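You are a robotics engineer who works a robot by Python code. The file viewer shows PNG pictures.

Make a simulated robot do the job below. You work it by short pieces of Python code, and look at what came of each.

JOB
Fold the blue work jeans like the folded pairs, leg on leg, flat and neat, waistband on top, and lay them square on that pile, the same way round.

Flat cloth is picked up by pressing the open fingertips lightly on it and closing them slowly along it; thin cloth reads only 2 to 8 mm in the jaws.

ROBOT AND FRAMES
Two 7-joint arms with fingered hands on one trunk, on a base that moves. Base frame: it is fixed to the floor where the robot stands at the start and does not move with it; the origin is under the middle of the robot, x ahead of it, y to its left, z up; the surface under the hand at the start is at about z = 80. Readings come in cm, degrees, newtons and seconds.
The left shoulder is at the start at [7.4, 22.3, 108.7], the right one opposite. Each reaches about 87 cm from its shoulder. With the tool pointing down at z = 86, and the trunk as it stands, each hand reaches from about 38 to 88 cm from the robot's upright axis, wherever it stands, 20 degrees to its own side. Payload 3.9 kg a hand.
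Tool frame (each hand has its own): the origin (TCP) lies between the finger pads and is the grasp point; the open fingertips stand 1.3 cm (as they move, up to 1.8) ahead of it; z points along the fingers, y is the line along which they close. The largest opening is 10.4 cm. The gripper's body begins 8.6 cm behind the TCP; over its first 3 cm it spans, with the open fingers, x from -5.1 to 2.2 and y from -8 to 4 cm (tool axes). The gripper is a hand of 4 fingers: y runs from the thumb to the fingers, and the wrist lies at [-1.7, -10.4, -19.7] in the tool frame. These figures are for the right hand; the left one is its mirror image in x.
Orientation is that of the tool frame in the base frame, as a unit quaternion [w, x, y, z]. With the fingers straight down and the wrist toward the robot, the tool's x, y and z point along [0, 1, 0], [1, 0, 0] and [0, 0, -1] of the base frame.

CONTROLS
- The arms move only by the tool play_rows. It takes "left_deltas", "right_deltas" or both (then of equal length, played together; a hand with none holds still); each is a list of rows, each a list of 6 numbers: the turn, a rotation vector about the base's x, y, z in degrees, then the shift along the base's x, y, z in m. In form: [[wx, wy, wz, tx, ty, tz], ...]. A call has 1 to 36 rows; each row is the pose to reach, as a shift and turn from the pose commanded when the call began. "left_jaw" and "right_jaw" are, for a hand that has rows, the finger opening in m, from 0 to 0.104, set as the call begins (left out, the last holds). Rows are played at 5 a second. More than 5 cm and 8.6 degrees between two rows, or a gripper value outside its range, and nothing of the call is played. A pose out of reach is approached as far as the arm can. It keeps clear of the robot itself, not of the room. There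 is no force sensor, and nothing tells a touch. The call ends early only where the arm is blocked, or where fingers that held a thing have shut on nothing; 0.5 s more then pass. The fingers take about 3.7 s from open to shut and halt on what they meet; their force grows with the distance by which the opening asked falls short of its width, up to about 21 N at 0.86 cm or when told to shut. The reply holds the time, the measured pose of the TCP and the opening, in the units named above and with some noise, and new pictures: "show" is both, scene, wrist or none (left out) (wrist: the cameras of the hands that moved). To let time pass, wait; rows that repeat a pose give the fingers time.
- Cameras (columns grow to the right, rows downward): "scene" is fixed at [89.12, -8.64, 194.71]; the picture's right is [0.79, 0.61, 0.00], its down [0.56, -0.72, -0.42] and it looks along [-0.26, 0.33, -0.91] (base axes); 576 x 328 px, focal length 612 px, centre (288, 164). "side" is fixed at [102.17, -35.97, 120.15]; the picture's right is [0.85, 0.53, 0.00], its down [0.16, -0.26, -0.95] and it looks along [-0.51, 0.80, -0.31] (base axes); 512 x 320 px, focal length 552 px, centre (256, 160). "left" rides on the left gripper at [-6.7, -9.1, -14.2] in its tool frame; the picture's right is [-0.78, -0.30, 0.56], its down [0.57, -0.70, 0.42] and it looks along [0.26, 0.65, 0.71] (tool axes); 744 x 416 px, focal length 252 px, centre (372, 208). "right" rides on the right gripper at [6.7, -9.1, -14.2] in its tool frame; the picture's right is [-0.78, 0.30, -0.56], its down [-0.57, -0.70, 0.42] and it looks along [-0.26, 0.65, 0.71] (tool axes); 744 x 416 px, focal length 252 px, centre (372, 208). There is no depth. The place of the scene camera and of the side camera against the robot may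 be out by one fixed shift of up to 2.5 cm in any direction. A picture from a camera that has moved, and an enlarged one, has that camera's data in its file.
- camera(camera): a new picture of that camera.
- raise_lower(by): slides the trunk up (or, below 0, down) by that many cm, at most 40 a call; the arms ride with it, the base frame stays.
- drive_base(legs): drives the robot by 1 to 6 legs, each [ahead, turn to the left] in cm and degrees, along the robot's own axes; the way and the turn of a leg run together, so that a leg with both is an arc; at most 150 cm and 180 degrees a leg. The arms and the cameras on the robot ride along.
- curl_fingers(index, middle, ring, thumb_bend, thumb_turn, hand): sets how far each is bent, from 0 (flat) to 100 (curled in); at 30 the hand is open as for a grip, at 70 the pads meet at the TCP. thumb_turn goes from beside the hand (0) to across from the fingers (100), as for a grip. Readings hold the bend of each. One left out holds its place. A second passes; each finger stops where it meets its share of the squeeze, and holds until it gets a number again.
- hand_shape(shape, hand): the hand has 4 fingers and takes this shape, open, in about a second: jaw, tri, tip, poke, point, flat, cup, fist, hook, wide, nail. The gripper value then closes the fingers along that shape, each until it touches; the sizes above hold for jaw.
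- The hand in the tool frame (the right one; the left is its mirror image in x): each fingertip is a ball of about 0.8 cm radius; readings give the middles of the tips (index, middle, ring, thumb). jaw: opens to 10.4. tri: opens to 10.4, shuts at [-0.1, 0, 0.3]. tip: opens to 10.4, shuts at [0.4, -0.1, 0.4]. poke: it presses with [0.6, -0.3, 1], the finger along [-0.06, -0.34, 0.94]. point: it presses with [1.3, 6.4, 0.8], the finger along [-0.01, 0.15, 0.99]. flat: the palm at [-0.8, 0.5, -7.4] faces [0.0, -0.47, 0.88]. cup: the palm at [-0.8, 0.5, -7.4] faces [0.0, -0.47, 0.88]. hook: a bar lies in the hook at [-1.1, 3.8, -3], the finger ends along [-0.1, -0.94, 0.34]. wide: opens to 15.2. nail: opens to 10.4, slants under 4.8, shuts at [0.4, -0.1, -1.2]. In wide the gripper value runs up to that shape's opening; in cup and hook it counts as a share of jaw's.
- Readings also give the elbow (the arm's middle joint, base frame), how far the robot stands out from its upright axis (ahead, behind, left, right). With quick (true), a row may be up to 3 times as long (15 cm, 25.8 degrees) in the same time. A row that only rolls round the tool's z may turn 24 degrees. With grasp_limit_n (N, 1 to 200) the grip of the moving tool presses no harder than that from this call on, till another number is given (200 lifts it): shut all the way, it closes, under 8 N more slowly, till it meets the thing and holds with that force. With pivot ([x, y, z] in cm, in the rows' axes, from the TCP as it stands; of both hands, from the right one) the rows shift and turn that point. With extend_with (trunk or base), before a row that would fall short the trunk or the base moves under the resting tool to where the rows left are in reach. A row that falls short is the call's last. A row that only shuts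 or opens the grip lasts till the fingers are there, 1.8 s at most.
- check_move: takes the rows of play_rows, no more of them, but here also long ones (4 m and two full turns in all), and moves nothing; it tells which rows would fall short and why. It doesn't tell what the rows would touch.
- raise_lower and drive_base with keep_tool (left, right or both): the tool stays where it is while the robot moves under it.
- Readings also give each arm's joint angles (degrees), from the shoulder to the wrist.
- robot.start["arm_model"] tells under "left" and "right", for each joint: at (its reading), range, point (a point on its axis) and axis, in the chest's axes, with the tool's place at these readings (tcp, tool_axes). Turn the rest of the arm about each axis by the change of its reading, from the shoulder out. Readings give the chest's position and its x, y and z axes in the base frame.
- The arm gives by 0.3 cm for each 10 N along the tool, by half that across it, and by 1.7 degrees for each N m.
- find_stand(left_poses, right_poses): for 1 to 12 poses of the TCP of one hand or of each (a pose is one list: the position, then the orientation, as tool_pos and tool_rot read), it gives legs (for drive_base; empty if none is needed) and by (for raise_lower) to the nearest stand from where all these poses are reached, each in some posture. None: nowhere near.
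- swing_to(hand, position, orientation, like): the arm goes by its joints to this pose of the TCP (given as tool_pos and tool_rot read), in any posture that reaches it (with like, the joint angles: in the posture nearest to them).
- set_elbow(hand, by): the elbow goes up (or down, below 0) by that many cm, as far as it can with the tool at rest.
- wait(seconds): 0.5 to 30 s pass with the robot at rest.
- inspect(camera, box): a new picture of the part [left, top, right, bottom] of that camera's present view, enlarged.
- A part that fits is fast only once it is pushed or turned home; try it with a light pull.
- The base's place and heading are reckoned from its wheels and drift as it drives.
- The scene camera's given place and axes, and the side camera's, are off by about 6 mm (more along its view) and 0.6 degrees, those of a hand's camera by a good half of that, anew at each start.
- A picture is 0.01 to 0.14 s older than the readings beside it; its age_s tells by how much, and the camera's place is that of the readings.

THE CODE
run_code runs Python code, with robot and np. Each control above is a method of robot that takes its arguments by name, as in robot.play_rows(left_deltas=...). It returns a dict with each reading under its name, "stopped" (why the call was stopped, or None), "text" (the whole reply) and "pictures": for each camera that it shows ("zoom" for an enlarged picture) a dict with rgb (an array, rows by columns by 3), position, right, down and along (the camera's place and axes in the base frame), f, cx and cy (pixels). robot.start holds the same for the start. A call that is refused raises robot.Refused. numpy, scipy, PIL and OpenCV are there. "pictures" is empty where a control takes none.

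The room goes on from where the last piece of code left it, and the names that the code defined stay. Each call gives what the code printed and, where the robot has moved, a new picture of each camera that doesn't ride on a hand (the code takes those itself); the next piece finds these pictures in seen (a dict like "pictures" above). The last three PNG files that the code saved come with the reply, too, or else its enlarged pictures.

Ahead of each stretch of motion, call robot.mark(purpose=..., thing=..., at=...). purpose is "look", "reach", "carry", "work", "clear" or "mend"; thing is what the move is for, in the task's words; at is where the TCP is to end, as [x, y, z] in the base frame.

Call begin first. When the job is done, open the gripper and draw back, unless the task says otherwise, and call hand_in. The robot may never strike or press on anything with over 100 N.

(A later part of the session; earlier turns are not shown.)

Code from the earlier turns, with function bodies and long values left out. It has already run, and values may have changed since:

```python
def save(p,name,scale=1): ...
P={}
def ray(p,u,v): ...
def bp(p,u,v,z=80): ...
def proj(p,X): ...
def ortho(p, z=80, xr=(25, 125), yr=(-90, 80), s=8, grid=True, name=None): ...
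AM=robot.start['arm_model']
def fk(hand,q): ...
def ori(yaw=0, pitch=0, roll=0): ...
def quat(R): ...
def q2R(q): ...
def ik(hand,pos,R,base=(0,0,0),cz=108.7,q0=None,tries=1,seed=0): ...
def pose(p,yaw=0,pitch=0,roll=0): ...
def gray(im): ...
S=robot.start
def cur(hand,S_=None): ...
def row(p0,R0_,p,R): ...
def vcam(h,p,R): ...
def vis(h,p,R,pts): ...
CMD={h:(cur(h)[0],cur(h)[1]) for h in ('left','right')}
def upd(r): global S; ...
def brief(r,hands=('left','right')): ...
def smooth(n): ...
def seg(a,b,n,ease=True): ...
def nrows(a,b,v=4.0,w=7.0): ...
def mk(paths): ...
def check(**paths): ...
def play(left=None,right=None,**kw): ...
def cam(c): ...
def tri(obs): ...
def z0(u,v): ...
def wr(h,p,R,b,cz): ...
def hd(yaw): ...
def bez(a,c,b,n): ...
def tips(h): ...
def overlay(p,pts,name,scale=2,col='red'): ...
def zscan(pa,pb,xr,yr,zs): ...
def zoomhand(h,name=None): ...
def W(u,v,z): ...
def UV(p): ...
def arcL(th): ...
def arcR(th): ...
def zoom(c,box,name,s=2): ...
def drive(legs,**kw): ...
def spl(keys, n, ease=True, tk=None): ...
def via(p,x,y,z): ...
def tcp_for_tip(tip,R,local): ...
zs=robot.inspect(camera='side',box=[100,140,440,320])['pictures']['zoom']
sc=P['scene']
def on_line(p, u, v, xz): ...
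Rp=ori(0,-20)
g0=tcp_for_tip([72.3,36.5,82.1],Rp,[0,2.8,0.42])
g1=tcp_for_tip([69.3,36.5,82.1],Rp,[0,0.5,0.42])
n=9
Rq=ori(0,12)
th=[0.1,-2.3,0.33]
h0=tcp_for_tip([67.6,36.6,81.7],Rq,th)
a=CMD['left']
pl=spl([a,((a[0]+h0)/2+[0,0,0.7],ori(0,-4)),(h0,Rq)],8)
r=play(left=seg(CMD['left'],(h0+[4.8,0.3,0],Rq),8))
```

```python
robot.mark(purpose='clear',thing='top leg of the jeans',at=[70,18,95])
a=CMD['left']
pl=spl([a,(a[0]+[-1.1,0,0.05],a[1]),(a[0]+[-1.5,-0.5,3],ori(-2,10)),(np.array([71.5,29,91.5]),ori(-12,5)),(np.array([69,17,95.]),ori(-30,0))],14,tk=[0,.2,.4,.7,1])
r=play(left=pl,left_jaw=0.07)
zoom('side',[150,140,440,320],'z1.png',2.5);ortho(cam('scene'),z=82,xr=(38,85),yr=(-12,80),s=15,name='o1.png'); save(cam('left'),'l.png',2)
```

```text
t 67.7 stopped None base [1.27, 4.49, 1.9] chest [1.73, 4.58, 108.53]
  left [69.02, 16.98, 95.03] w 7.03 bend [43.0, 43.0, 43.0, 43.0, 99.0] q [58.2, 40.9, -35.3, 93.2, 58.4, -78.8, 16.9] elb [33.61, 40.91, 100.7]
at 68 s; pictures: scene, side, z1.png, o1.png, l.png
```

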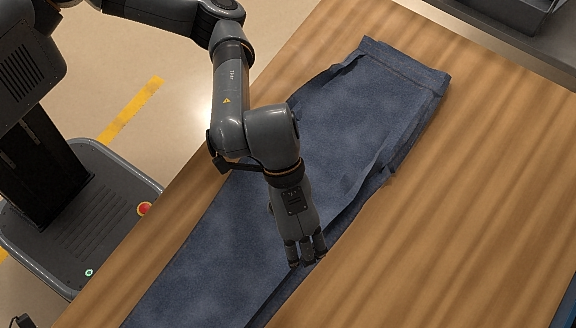

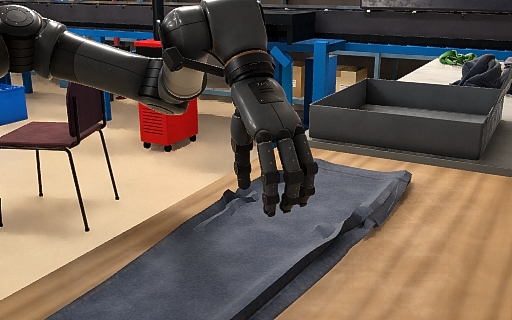

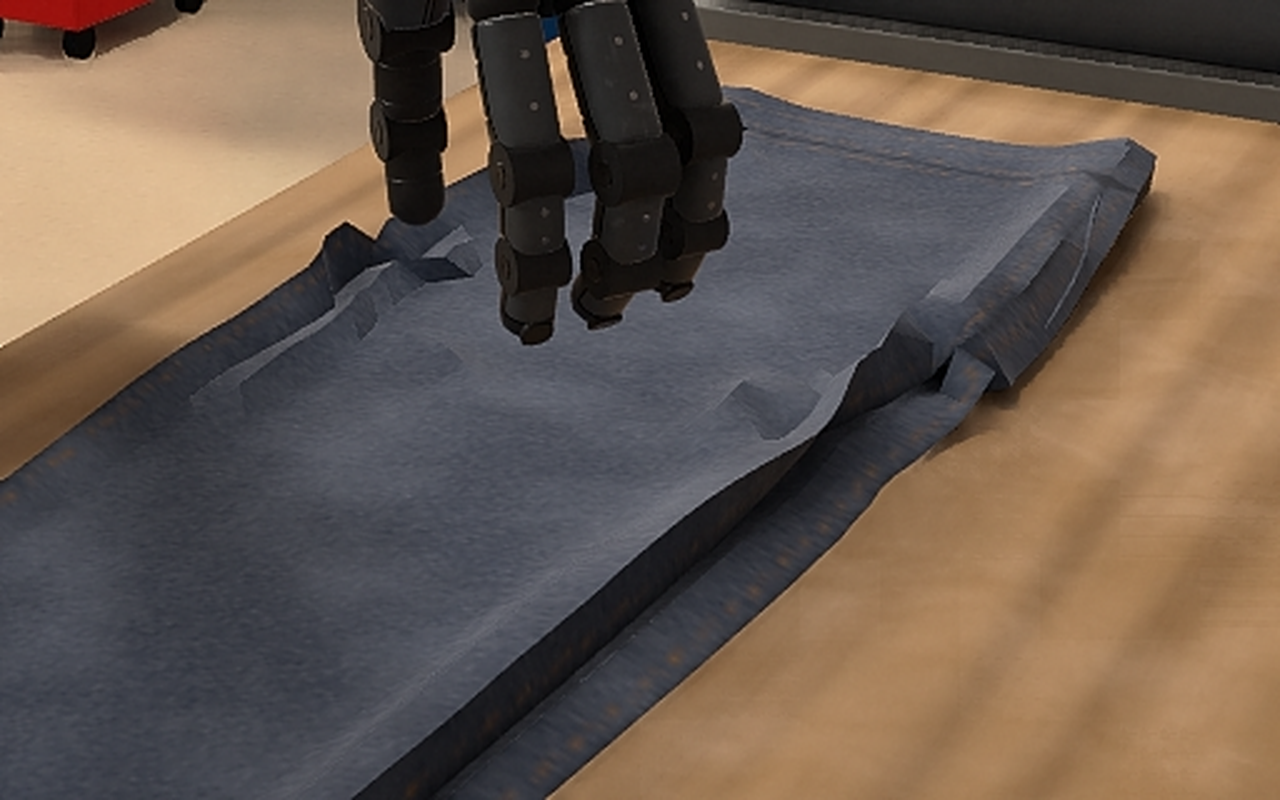

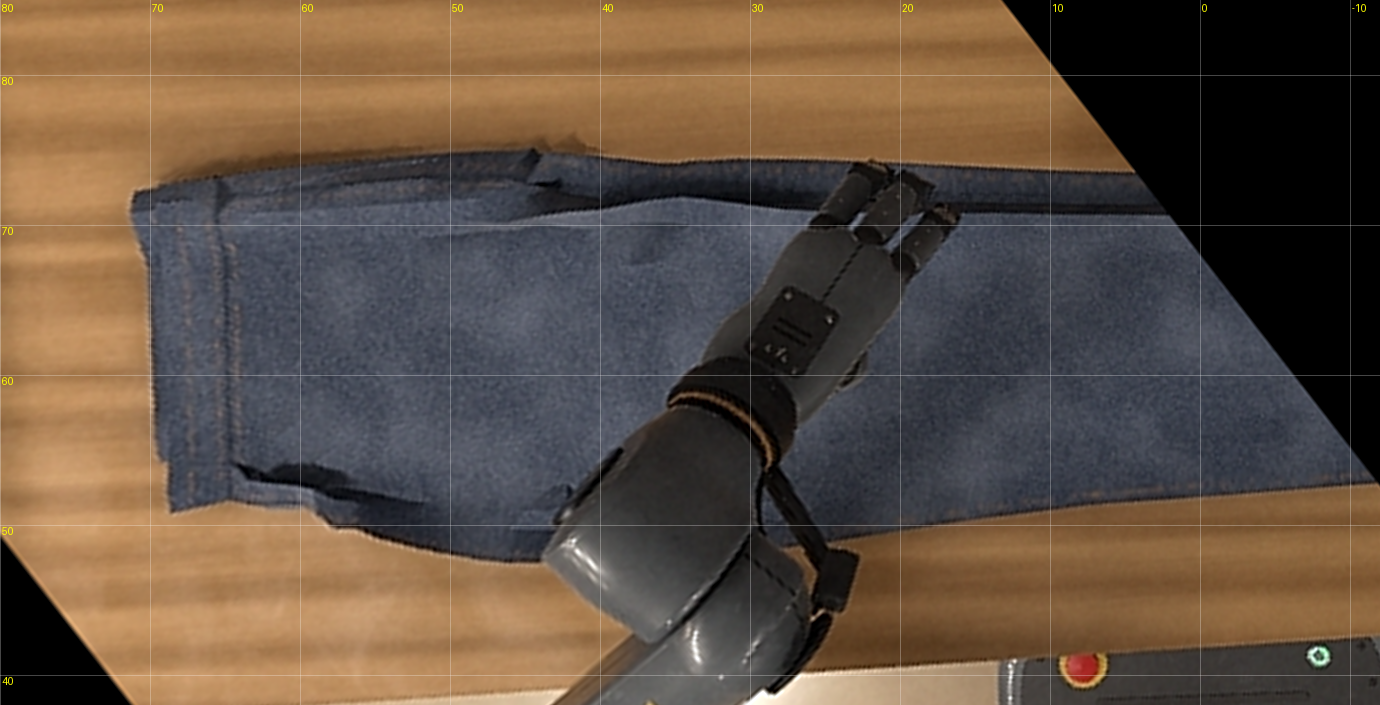

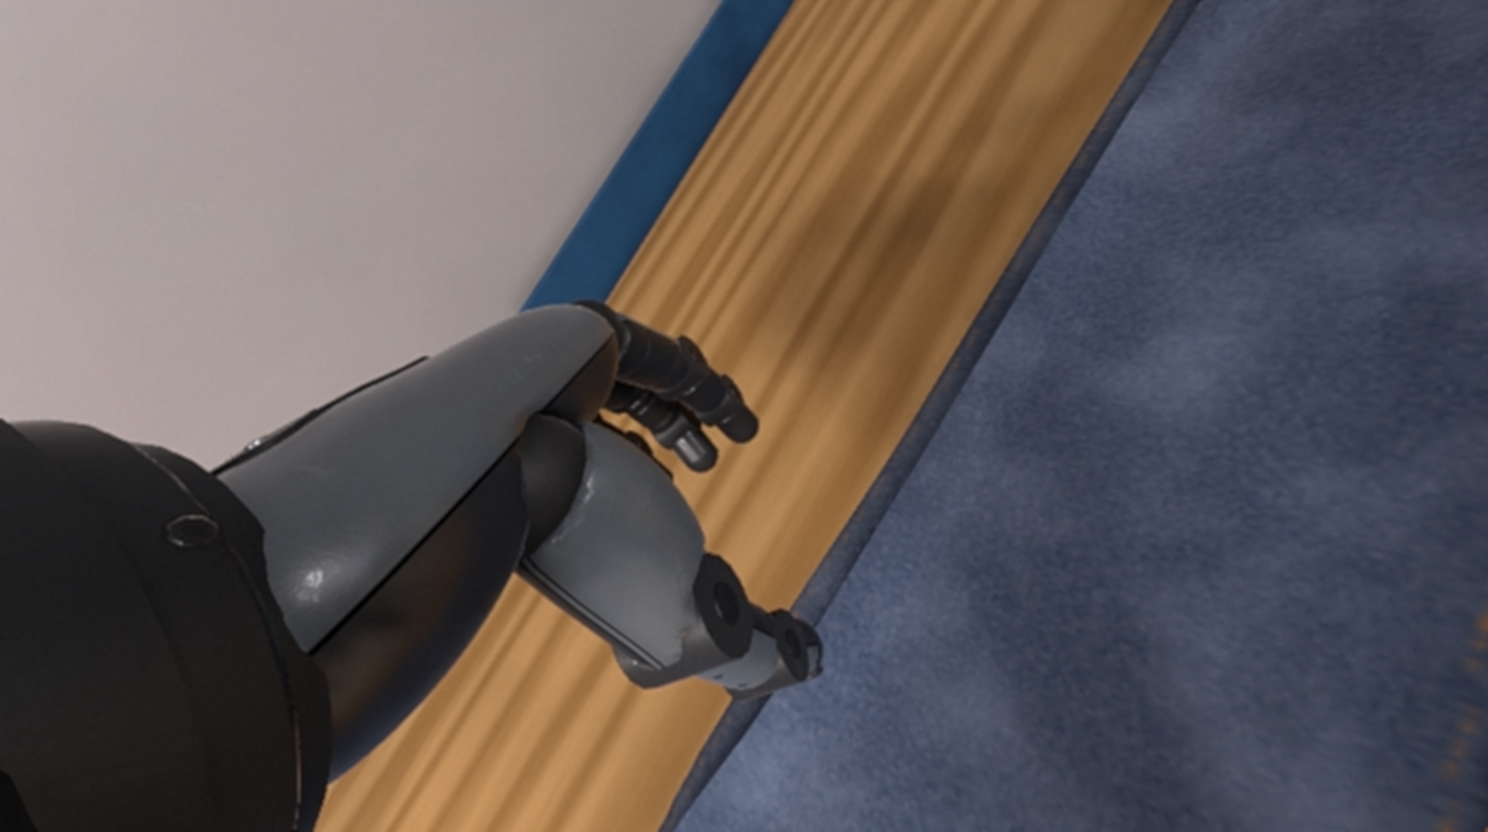

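```python
def chain(h,poses,b,cz=108.5,q=None):
    q=np.array(q if q is not None else S[h+'_joint angles'],float); out=[]
    for p,R in poses:
        e,q=ik(h,p,R,b,cz,q0=q); out.append((np.round(p).tolist(),round(float(e),1),np.round(q).astype(int).tolist(),np.round(fk(h,q)[2][3]+[b[0],b[1],cz]).tolist()))
    print(*out,sep='\n')
b=(18,4,-2)
print('left fold2');chain('left',[((75,-5,95),ori(-60)),((62.3,-29.6,81.3),ori(-86,-4)),((61.5,-15,100),ori(-86,0)),((60.5,0,104),ori(-86,10)),((59,25,85),ori(-86,30)),
   ((60,45,95),ori(-30,0)),((60,55,95),ori(30,0)),((62,67,81.5),ori(94,-4)),((63,50,105),ori(94,0)),((64,30,108),ori(94,10)),((66,1,86),ori(94,25))],b)
print('right carry');chain('right',[((65,-55,100),ori(0)),((65,-25,100),ori(-45)),((65,0,82),ori(-86,-20)),((65,-20,105),ori(-86,-10)),((65,-45,112),ori(-86,-10)),((66,-69,88),ori(-86,-25))],b)
```

```text
left fold2
([75, -5, 95], 0.0, [62, 29, -42, 102, 63, -80, 13], [53.0, 33.0, 100.0])
([62.0, -30.0, 81.0], 0.0, [71, -9, -62, 67, 61, -65, -2], [51.0, 14.0, 99.0])
([62.0, -15.0, 100.0], 0.0, [68, 15, -41, 107, 71, -87, 6], [55.0, 26.0, 101.0])
([60.0, 0.0, 104.0], 0.0, [49, 29, -18, 129, 83, -95, 1], [50.0, 36.0, 95.0])
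([59, 25, 85], 0.0, [-1, 20, 24, 125, 98, -107, -53], [27.0, 37.0, 82.0])
([60, 45, 95], 0.0, [3, 39, 41, 131, 72, -112, -13], [29.0, 46.0, 88.0])
([60, 55, 95], 0.0, [0, 40, 37, 130, 34, -109, 24], [27.0, 46.0, 87.0])
([62.0, 67.0, 82.0], 0.0, [6, 39, 23, 95, 1, -106, 70], [31.0, 45.0, 87.0])
([63, 50, 105], 0.0, [61, 1, 42, 103, -77, -113, 24], [53.0, 24.0, 96.0])
([64, 30, 108], 4.4, [60, -21, 24, 102, -98, -113, 36], [48.0, 13.0, 95.0])
([66, 1, 86], 15.7, [12, -21, -34, 83, -77, -113, 98], [32.0, 14.0, 83.0])
right carry
([65, -55, 100], 9.8, [-51, 96, 56, 94, -91, 58, -170], [22.0, -47.0, 115.0])
([65, -25, 100], 0.0, [-45, 126, 61, 113, -96, 83, -93], [33.0, -41.0, 124.0])
([65, 0, 82], 12.9, [-64, 145, 64, 115, -78, 65, -37], [42.0, -36.0, 123.0])
([65, -20, 105], 0.0, [-47, 144, 66, 94, -75, 103, -61], [39.0, -35.0, 127.0])
([65, -45, 112], 0.0, [-43, 124, 61, 74, -93, 106, -100], [32.0, -42.0, 124.0])
([66, -69, 88], 4.4, [-64, 145, -17, 51, 0, 54, -149], [40.0, -39.0, 121.0])
at 68 s; pictures: none, as the robot has not moved
```

```python
def survey(h,p,R,b,cz,n=24,seed=1):
    m=AM[h]; lo,hi=np.array(m['range']).T; rng=np.random.default_rng(seed); sols=[]
    for k in range(n):
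        q0=np.array([rng.uniform(-20,110),rng.uniform(10,110),rng.uniform(-70,50),rng.uniform(40,130),0,0,0.])
        if k%2==0: q0[4:]=[rng.uniform(-60,120),-80,rng.uniform(-90,120)]
        else: q0[4:]=[rng.uniform(-160,-40),80,rng.uniform(-170,-30)]
        e,q=ik(h,p,R,b,cz,q0=q0)
        el=fk(h,q)[2][3]
        if e<0.15 and el[2]+cz>88 and el[1]*(1 if h=='left' else -1)>8:
            sols.append((float(np.min(np.minimum(q-lo,hi-q))),q,el))
    out=[]
    for sg in (-1,1):
        ss=[s for s in sols if np.sign(s[1][5])==sg]
        if ss: s=max(ss,key=lambda s:s[0]); out.append(f"j6{sg:+d}: n={len(ss)} m={s[0]:.0f} {np.round(s[1]).astype(int).tolist()} el={np.round(s[2]).astype(int).tolist()}")
    return ' | '.join(out) or 'none'
import time; t0=time.time()
b=(18,4,-2)
for cz in (108.5,122):
    for h,p,o in [('left',(62,67,81.5),(-86,4)),('left',(66,1,86),(-86,-20)),('left',(62,67,81.5),(94,-4)),('left',(66,1,86),(94,0)),
                  ('right',(65,0,82),(-86,-10)),('right',(66,-69,88),(-86,-20)),('right',(65,0,82),(94,10)),('right',(66,-69,88),(94,0))]:
        print(cz,h,p,o,survey(h,p,ori(*o),b,cz,n=12))
print(time.time()-t0)
```

```text
108.5 left (62, 67, 81.5) (-86, 4) none
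108.5 left (66, 1, 86) (-86, -20) j6-1: n=3 m=23 [58, 34, -50, 111, 73, -92, -6] el=[34, 32, -10] | j6+1: n=1 m=2 [42, 9, -18, 92, -139, 113, 140] el=[30, 23, -19]
108.5 left (62, 67, 81.5) (94, -4) j6-1: n=3 m=22 [-13, 76, 6, 101, 44, -93, 102] el=[6, 51, -7] | j6+1: n=6 m=42 [2, 105, -23, 83, -106, 71, -85] el=[10, 50, 7]
108.5 left (66, 1, 86) (94, 0) j6-1: n=3 m=2 [131, 11, -121, 92, 134, -82, 170] el=[31, 11, 18] | j6+1: n=6 m=2 [96, 22, -89, 73, -89, 113, -17] el=[38, 20, 5]
108.5 right (65, 0, 82) (-86, -10) j6+1: n=6 m=2 [76, 34, -71, 91, -110, 113, -27] el=[37, -29, -3]
108.5 right (66, -69, 88) (-86, -20) j6-1: n=6 m=25 [35, 74, -16, 54, 55, -90, 62] el=[20, -48, -4] | j6+1: n=6 m=30 [43, 78, -18, 32, -124, 85, -137] el=[21, -48, -1]
108.5 right (65, 0, 82) (94, 10) j6-1: n=5 m=28 [35, 45, -35, 116, 90, -71, -39] el=[25, -40, -15] | j6+1: n=1 m=47 [56, 59, -67, 97, -60, 52, 113] el=[29, -42, -6]
108.5 right (66, -69, 88) (94, 0) none
122 left (62, 67, 81.5) (-86, 4) none
122 left (66, 1, 86) (-86, -20) j6-1: n=4 m=35 [47, 31, -60, 104, 60, -80, -12] el=[31, 32, -16] | j6+1: n=1 m=2 [24, -4, -12, 89, -162, 103, 121] el=[21, 19, -25]
122 left (62, 67, 81.5) (94, -4) j6-1: n=6 m=35 [-6, 66, -12, 89, 33, -80, 106] el=[8, 49, -12] | j6+1: n=6 m=47 [21, 90, -51, 74, -117, 62, -79] el=[13, 51, -1]
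122 left (66, 1, 86) (94, 0) j6+1: n=6 m=2 [73, 13, -79, 64, -115, 113, -20] el=[37, 19, -7]
122 right (65, 0, 82) (-86, -10) j6-1: n=6 m=2 [11, -21, -29, 82, -38, -113, 110] el=[14, -10, -26] | j6+1: n=6 m=11 [63, 27, -75, 82, -124, 104, -29] el=[35, -27, -10]
122 right (66, -69, 88) (-86, -20) j6-1: n=6 m=39 [32, 64, -20, 44, 53, -76, 62] el=[21, -47, -9] | j6+1: n=6 m=21 [37, 64, 0, 23, -141, 73, -140] el=[22, -46, -7]
122 right (65, 0, 82) (94, 10) j6-1: n=8 m=40 [27, 39, -43, 104, 83, -63, -53] el=[23, -38, -20] | j6+1: n=2 m=60 [47, 50, -73, 84, -59, 45, 97] el=[28, -40, -12]
122 right (66, -69, 88) (94, 0) none
27.823549032211304
at 68 s; pictures: none, as the robot has not moved
```

```python
robot.mark(purpose='reach',thing='hems of the jeans',at=[62.3,-29.6,86])
r=drive([[16.5,-4]])
ortho(cam('right'),z=81,xr=(45,95),yr=(-80,20),s=12,name='o1.png')
zoom('scene',[180,20,470,260],'z1.png',2)
```

```text
t 69.7 stopped None base [18.23, 4.68, -2.3] chest [18.0, 4.59, 108.56]
  left [86.01, 12.27, 95.05] w 7.03 bend [43.0, 43.0, 43.0, 43.0, 99.0] q [58.1, 41.0, -35.3, 93.2, 58.4, -78.8, 17.0] elb [52.41, 38.57, 100.69]
  right [74.04, -29.48, 90.5] w 6.05 bend [47.0, 47.0, 47.0, 47.0, 99.0] q [23.5, 73.9, -9.3, 102.5, -114.9, 71.5, -157.2] elb [33.3, -45.21, 102.59]
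at 70 s; pictures: scene, side, o1.png, z1.png
```

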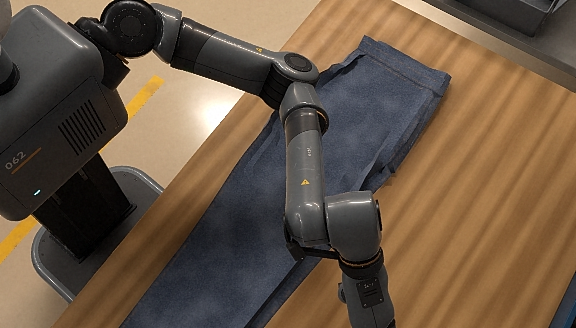

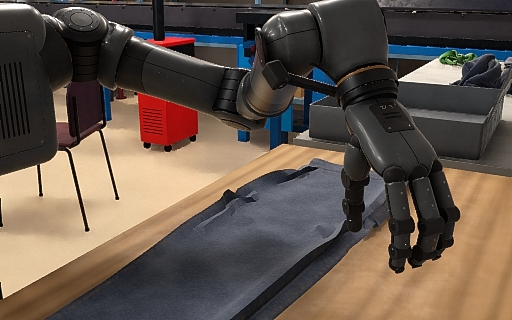

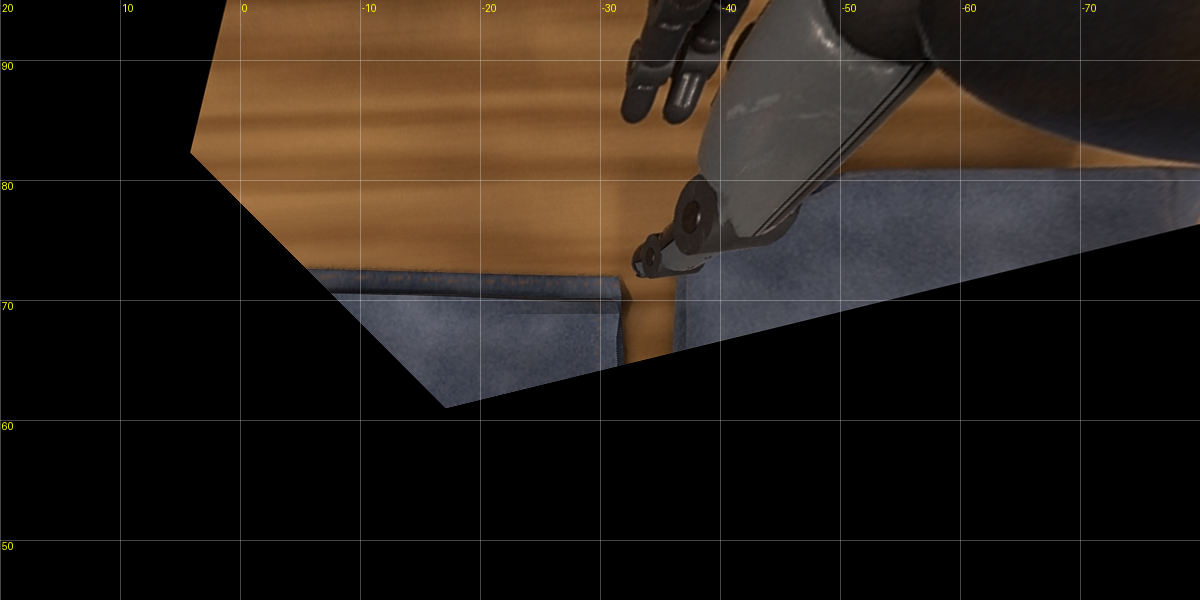

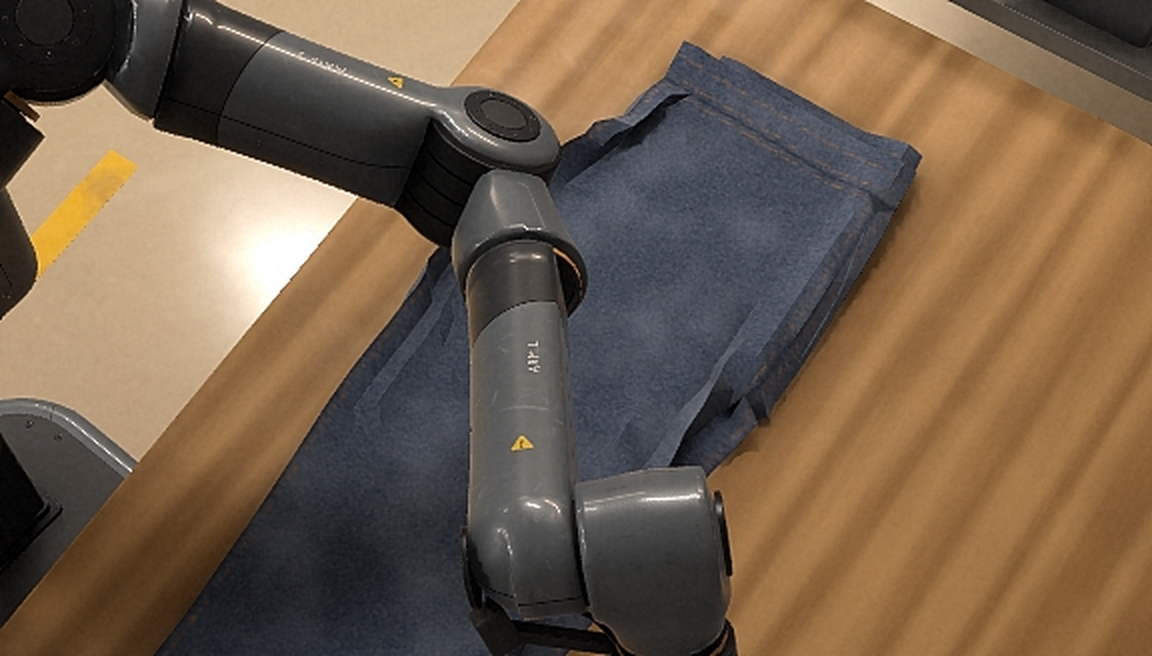

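```python
gx,gy=np.meshgrid(np.linspace(53,72,6),np.linspace(-35,-22,5)); pts=np.stack([gx.ravel(),gy.ravel(),np.full(30,83)],1)
for p,o in [((56,-55,102),(-25,0,0)),((52,-55,104),(-20,0,0)),((52,-55,104),(-20,0,15)),((56,-58,104),(-20,0,20)),((52,-58,104),(-10,0,0)),((56,-58,104),(-30,0,25))]:
    print(p,o,vis('right',p,ori(*o),pts),robot.check_move(**mk({'right':[(np.array(p,float),ori(*o))]}))['text'][:120])
gH=np.array([62.3,-29.4,0]); RH=ori(-86,-4)
pl=bez(CMD['left'],[68,-22,98],(gH+[0,0.5,88],RH),16)
check(left=pl+[(gH+[0,0,81.5],RH)])
```

```text
(56, -55, 102) (-25, 0, 0) 0.4 every row is in reach
right fingertips at the last pose, as now bent (base frame): [[59.9, -55.7, 101.5], [59.0, -57.6, 
(52, -55, 104) (-20, 0, 0) 0.6666666666666666 right hand would fall short: row 1 (row 1: joint 7 at its end (1 is at the shoulder); short by 9.8 cm and 4.0 degrees; a
(52, -55, 104) (-20, 0, 15) 0.9666666666666667 right hand would fall short: row 1 (row 1: joint 7 at its end (1 is at the shoulder); short by 13.1 cm and 8.0 degrees; 
(56, -58, 104) (-20, 0, 20) 0.9 right hand would fall short: row 1 (row 1: joint 7 at its end (1 is at the shoulder); short by 16.8 cm and 12.0 degrees;
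(52, -58, 104) (-10, 0, 0) 0.7666666666666667 right hand would fall short: row 1 (row 1: joint 7 at its end (1 is at the shoulder); short by 21.1 cm and 4.0 degrees; 
(56, -58, 104) (-30, 0, 25) 0.8 right hand would fall short: row 1 (row 1: joint 7 at its end (1 is at the shoulder); short by 3.8 cm and 4.0 degrees; a
left hand would fall short: row 13, 14, 15, 16, 17 (row 13: the arm would meet the other arm; short by 1.5 cm and 2.0 degrees; the last pose is in reach with the trunk moved by 5.0 cm; with extend_with the robot looks for a place from which the rows are in reach)
left fingertips at the last pose, as now bent (base frame): [[61.6, -33.7, 80.8], [63.8, -33.6, 80.8], [65.9, -33.4, 81.1], [62.1, -25.0, 81.5]]
at 70 s; pictures: scene, side
```

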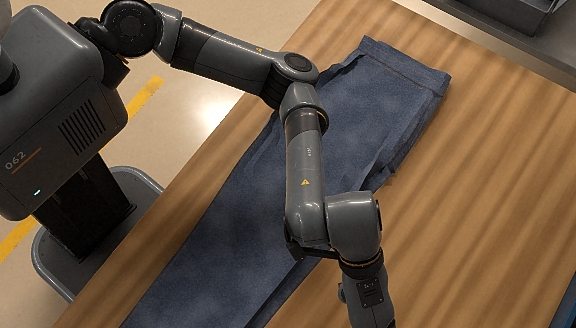

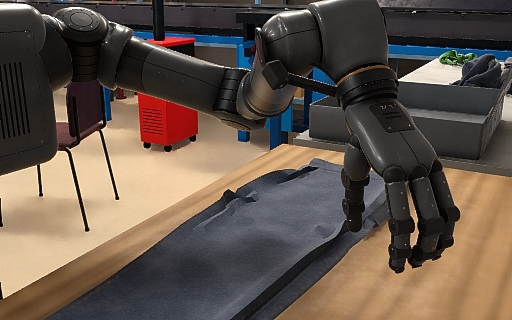

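```python
best=[]
for p in [(52,-55,104),(50,-52,106),(48,-52,108),(54,-55,108),(50,-56,110)]:
  for o in [(-25,0,0),(-30,0,10),(-25,10,0),(-20,15,0),(-30,15,10),(-35,0,20)]:
    v=vis('right',p,ori(*o),pts)
    if v>0.8:
        t=robot.check_move(**mk({'right':[(np.array(p,float),ori(*o))]}))['text']
        if 'every row' in t: best.append((v,p,o))
print(best)
```

```text
[(np.float64(0.9), (52, -55, 104), (-35, 0, 20)), (np.float64(0.9333333333333333), (50, -52, 106), (-30, 0, 10)), (np.float64(1.0), (50, -52, 106), (-35, 0, 20)), (np.float64(0.9666666666666667), (48, -52, 108), (-30, 0, 10)), (np.float64(1.0), (48, -52, 108), (-35, 0, 20)), (np.float64(0.9), (54, -55, 108), (-35, 0, 20)), (np.float64(0.8333333333333334), (50, -56, 110), (-30, 0, 10)), (np.float64(0.9666666666666667), (50, -56, 110), (-35, 0, 20))]
at 70 s; pictures: scene, side
```

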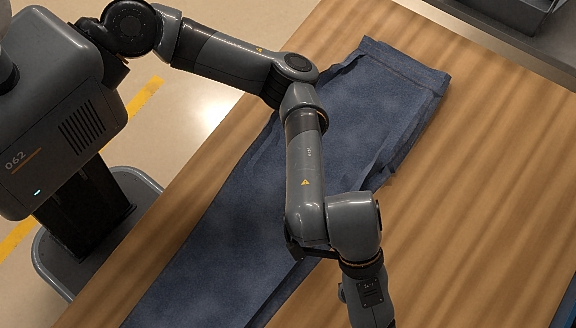

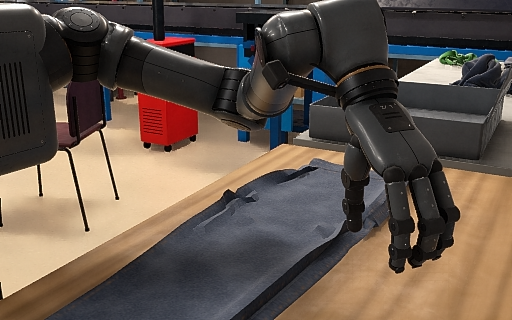

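```python
wR=(np.array([52,-55,104.]),ori(-35,0,20))
pr=bez(CMD['right'],[68,-45,101],wR,12); pr=pr+[pr[-1]]*6
pl=bez(CMD['left'],[68,-20,98],(gH+[0,0.6,88],RH),18)
t=check(left=pl+[(gH+[0,0,81.5],RH)],right=pr+[pr[-1]])
if 'every row' in t:
    robot.mark(purpose='reach',thing='hems of the jeans',at=(gH+[0,0,81.5]).tolist())
    r=play(left=pl,right=pr,left_jaw=0.062)
    T=tips('left'); print(np.round(T,1)); G=T.copy();G[:,2]=80.8
    overlay(cam('left'),np.r_[T,G],'l.png'); overlay(cam('right'),np.r_[T,G],'r.png')
    ortho(P['left'],z=80.8,xr=(45,80),yr=(-50,-10),s=24,name='o1.png')
```

```text
every row is in reach
left fingertips at the last pose, as now bent (base frame): [[61.6, -33.7, 80.8], [63.8, -33.6, 80.8], [65.9, -33.4, 81.1], [62.1, -25.0, 81.5]]
right fingertips at the last pose, as now bent (base frame): [[55.8, -56.3, 103.9], [54.6, -57.9, 103.2], [53.4, -59.7, 102.9], [48.9, -52.7, 103.7]]
t 73.8 stopped None base [18.24, 4.68, -2.3] chest [18.07, 4.56, 108.55]
  left [62.35, -28.84, 88.01] w 6.26 bend [46.0, 46.0, 46.0, 46.0, 99.0] q [81.1, -3.0, -62.6, 72.4, 70.6, -65.5, 3.0] elb [53.61, 14.0, 103.9]
  right [52.06, -55.04, 103.97] w 6.05 bend [47.0, 47.0, 47.0, 47.0, 99.0] q [-26.1, 63.6, 68.5, 95.4, -99.7, 91.3, -166.1] elb [15.51, -44.3, 99.6]
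[[ 61.6 -32.6  87.4]
 [ 63.7 -32.6  87.4]
 [ 65.9 -32.5  87.7]
 [ 62.1 -24.8  88. ]]
at 74 s; pictures: scene, side, l.png, r.png, o1.png
```

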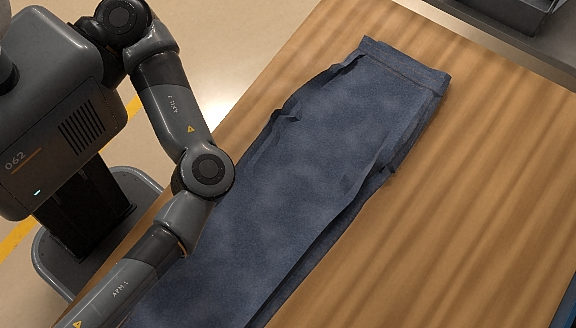

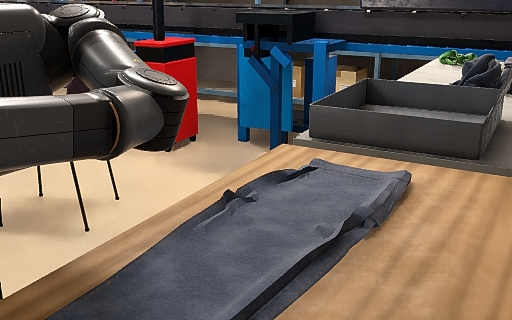

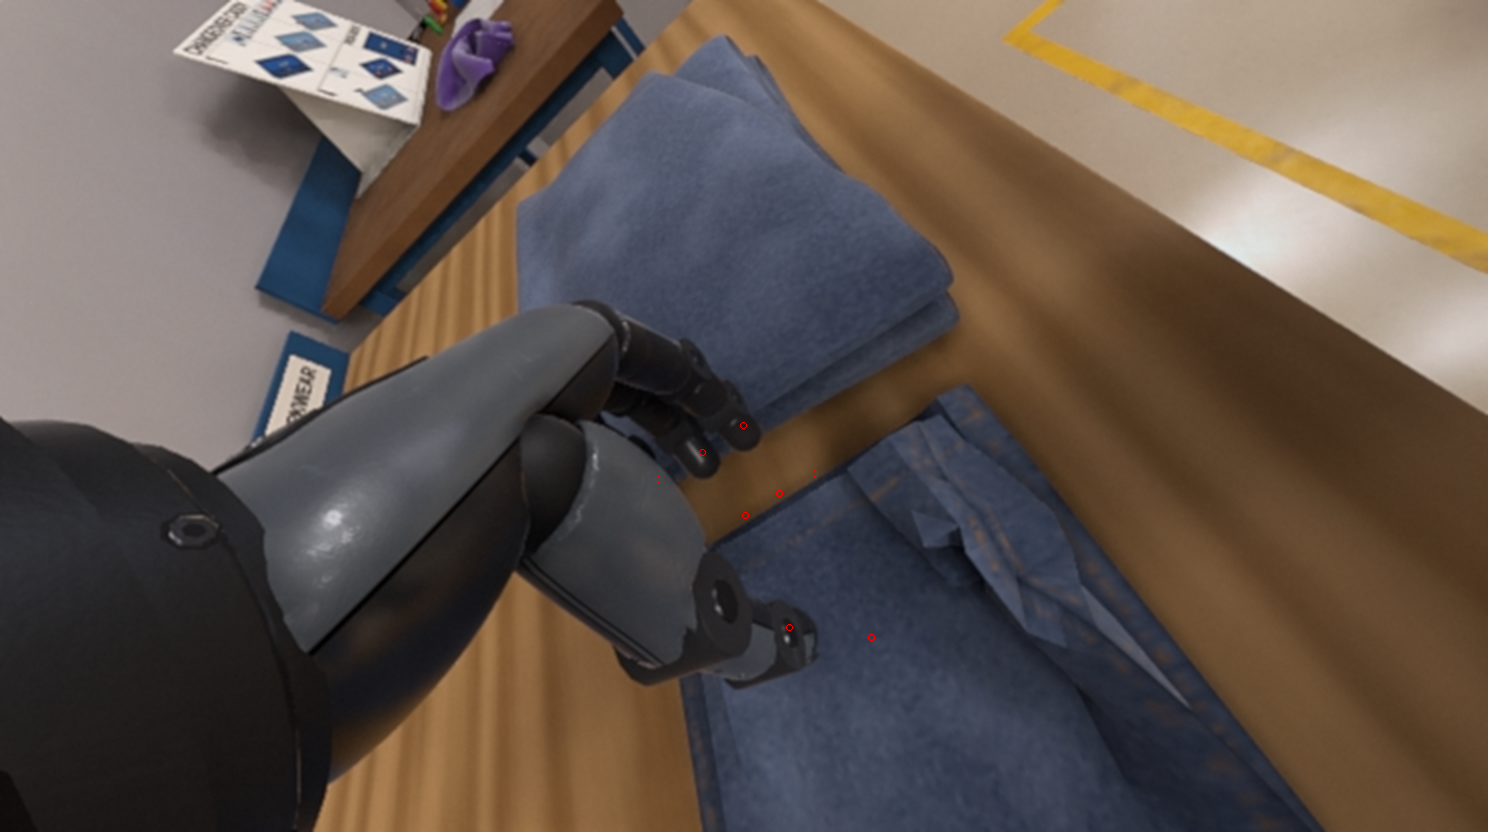

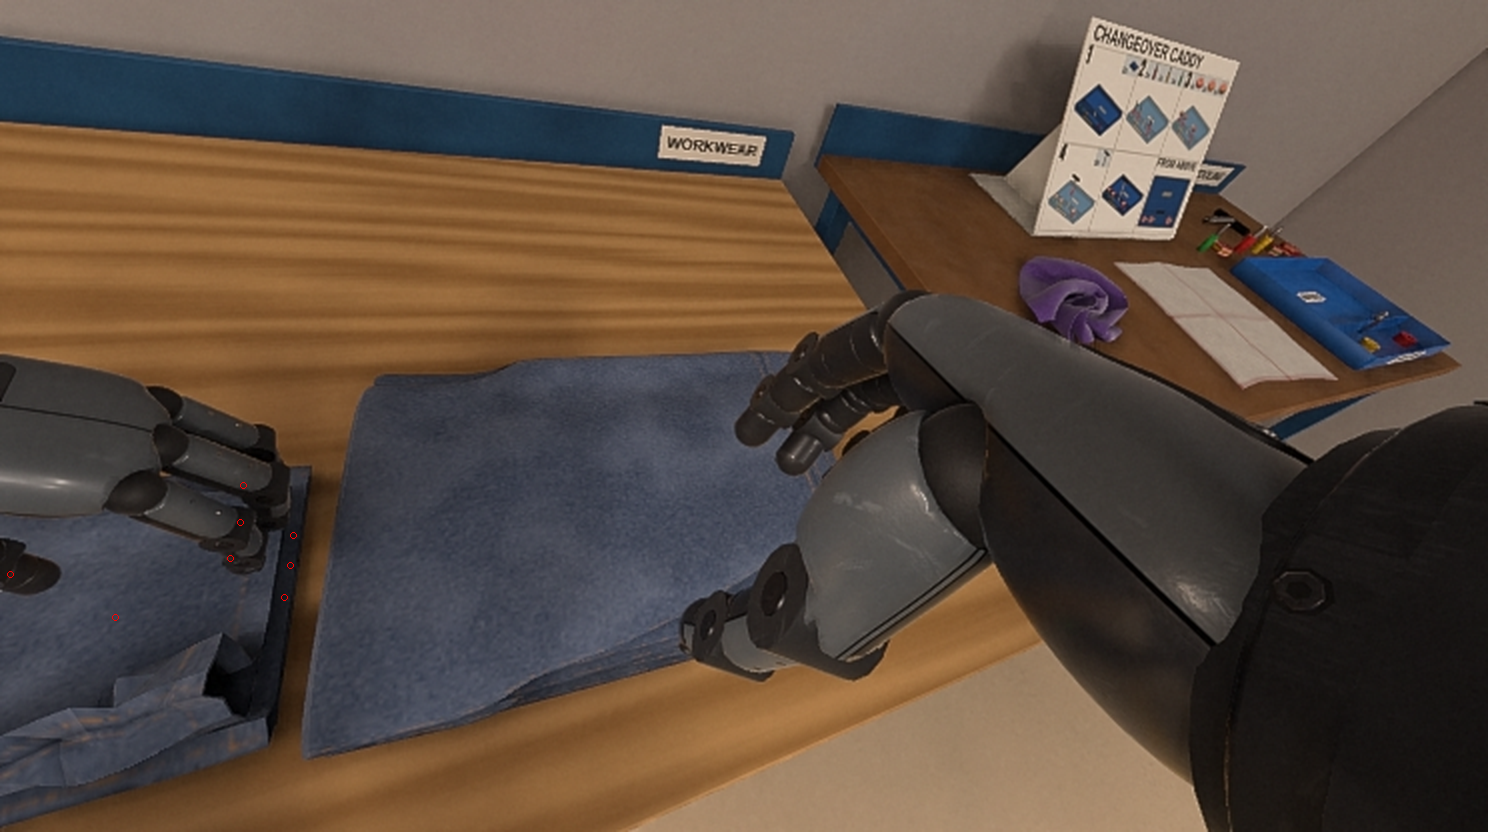

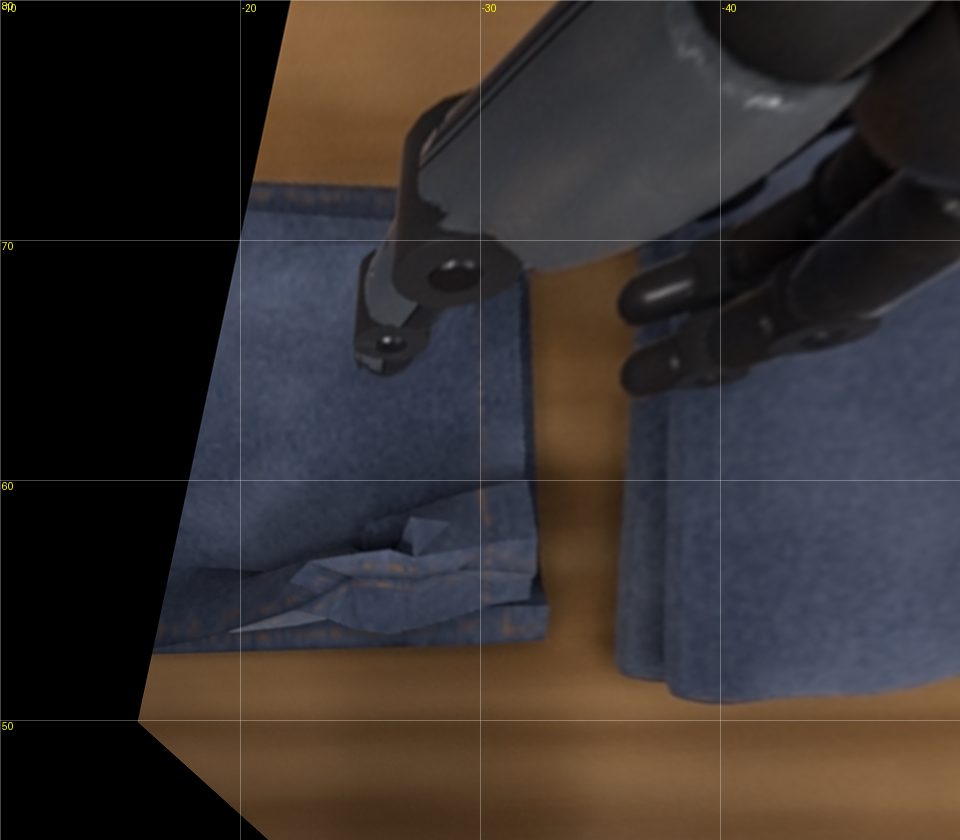

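```python
gH=np.array([62.4,-29.5,81.35])
r=play(left=spl([CMD['left'],(gH+[0,0,3],RH),(gH,RH)],7,tk=[0,.5,1])); print(np.round(tips('left'),2))
zoomhand('left'); zoom('right',[0,200,260,380],'r.png',1.5)
```

```text
t 75.7 stopped None base [18.24, 4.68, -2.2] chest [17.97, 4.72, 108.46]
  left [62.65, -29.44, 81.81] w 6.3 bend [46.0, 47.0, 46.0, 45.0, 99.0] q [87.2, -1.6, -79.0, 69.1, 81.3, -48.7, 4.3] elb [53.91, 13.7, 106.1]
[[ 61.9  -33.25  81.28]
 [ 64.05 -33.08  81.24]
 [ 66.24 -33.08  81.58]
 [ 62.37 -25.32  81.65]]
at 76 s; pictures: scene, side, l.png, r.png
```

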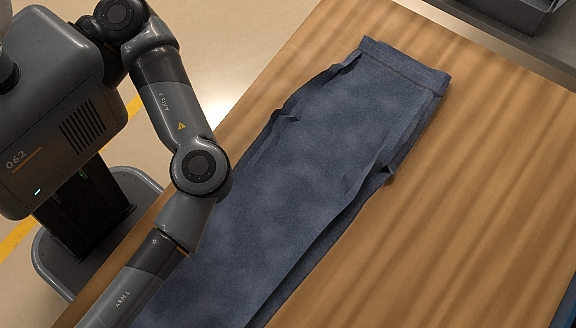

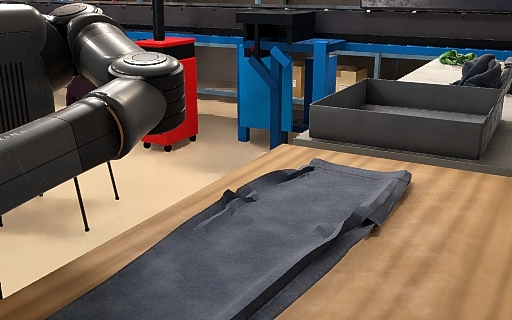

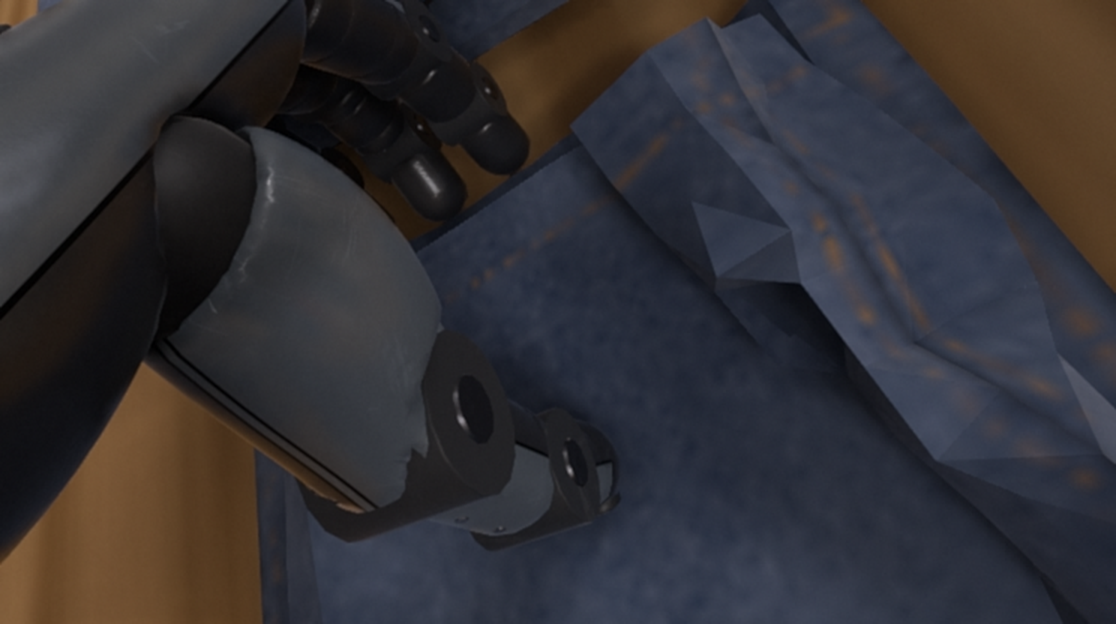

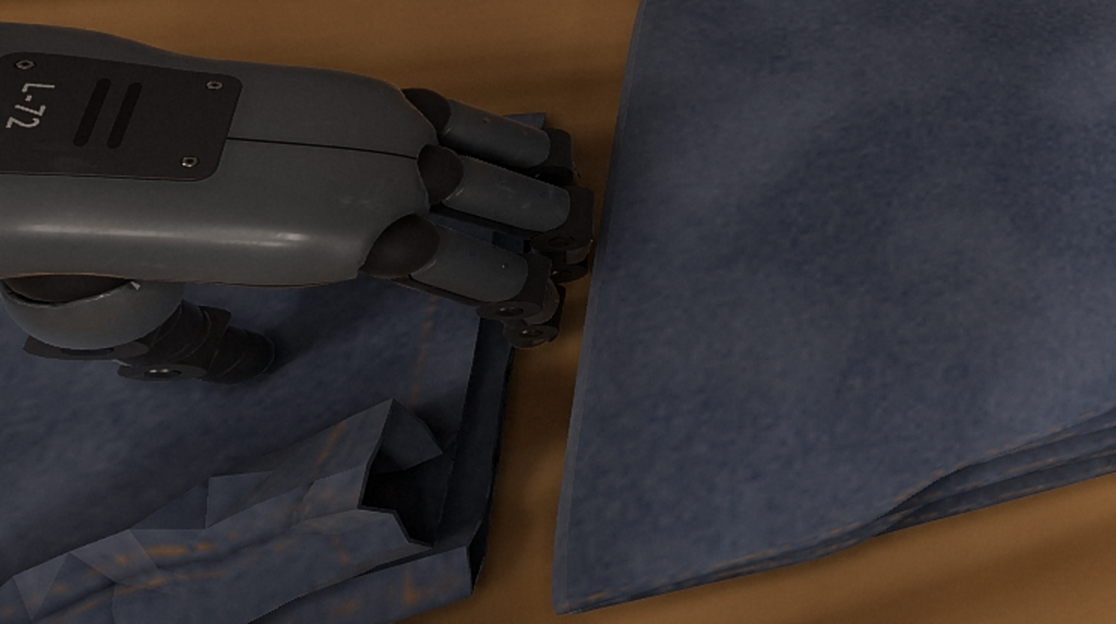

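```python
def pinch_rows(thumb_xy,yaw,w0,zf,zt,n=13,p0=None,dmin=1.7,extra=0.0):
    # thumb stays at thumb_xy; finger tip centre at zf, thumb tip centre at zt
    out=[]
    for k in range(1,n+1):
        d=max(dmin,w0+1.6-0.56*k)
        pt=-np.degrees(np.arcsin(np.clip((zt-zf-0.1)/max(d,2.2),-.5,.5)))+extra
        R=ori(yaw,pt)
        thumb=np.array([thumb_xy[0],thumb_xy[1],zt])
        out.append((thumb-R@np.array([0,-d/2,0.3]),R))
    return out
pl=pinch_rows((62.15,-25.45),-86,6.3,80.7,81.4,extra=-1)
print([np.round(p,2).tolist() for p,_ in pl[::3]])
t=check(left=pl)
robot.mark(purpose='work',thing='pinch both hems',at=pl[-1][0].tolist())
r=play(left=pl,left_jaw=0); print(np.round(tips('left'),2),r['left_fingertips'])
zoomhand('left'); zoom('right',[0,200,260,380],'r.png',1.5)
```

```text
[[62.41, -29.12, 81.33], [62.35, -28.29, 81.35], [62.29, -27.46, 81.36], [62.23, -26.64, 81.37], [62.21, -26.35, 81.44]]
every row is in reach
left fingertips at the last pose, as now bent (base frame): [[61.5, -29.9, 79.9], [63.6, -29.8, 79.9], [65.8, -29.8, 80.2], [62.0, -22.4, 82.3]]
t 78.8 stopped None base [18.24, 4.68, -2.3] chest [17.87, 4.69, 108.52]
  left [62.41, -26.9, 82.62] w 2.1 bend [34.0, 71.0, 68.0, 68.0, 100.0] q [96.4, -3.3, -83.3, 64.4, 94.2, -56.4, 2.0] elb [53.2, 11.7, 109.99]
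[[ 61.63 -32.51  81.01]
 [ 63.47 -27.03  82.14]
 [ 65.53 -27.76  82.38]
 [ 62.31 -25.73  82.64]] [[-1.2, 5.76, 0.24], [1.05, 0.32, 0.42], [3.05, 1.12, -0.02], [-0.01, -1.15, 0.26]]
at 79 s; pictures: scene, side, l.png, r.png
```

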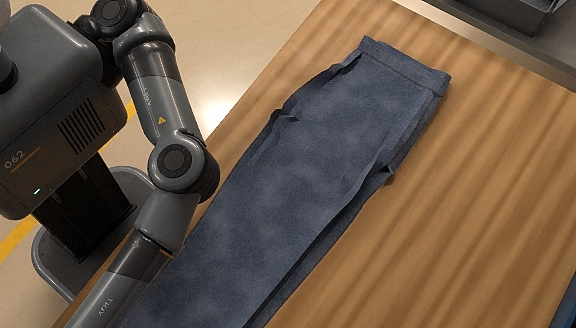

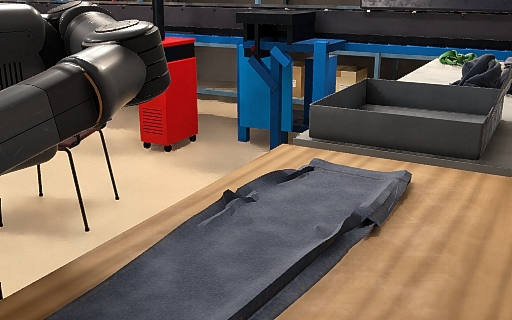

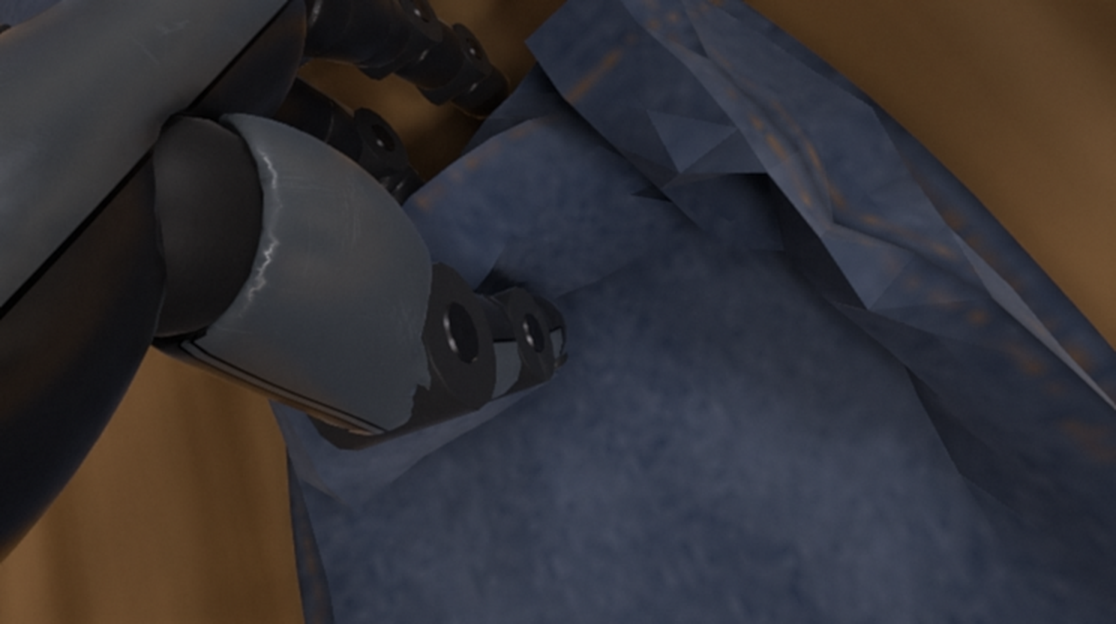

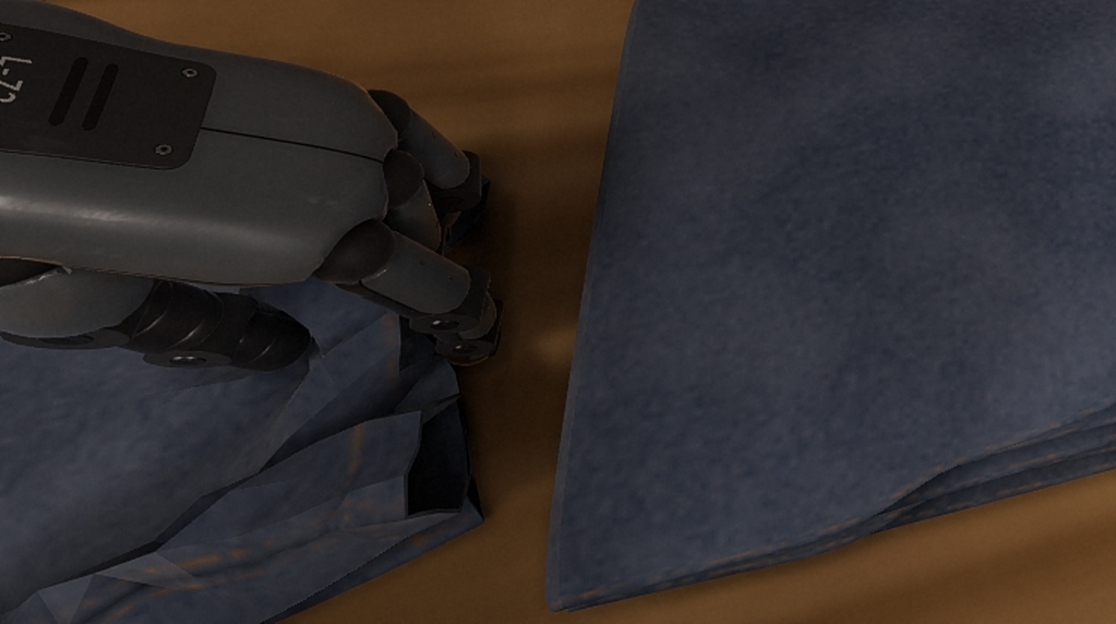

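```python
zoom('right',[80,240,200,370],'r.png',2); zoom('left',[320,170,440,290],'l.png',2)
print(S['left_tool_rot'],quat(CMD['left'][1]),CMD['left'][0])
```

```text
[-0.12, 0.992, 0.037, -0.004] [np.float64(-0.14622370718076133), np.float64(0.9886357532419244), np.float64(0.03452392125026157), np.float64(-0.0051062443726881904)] [ 62.21281224 -26.34825685  81.44110047]
at 79 s; pictures: r.png, l.png
```

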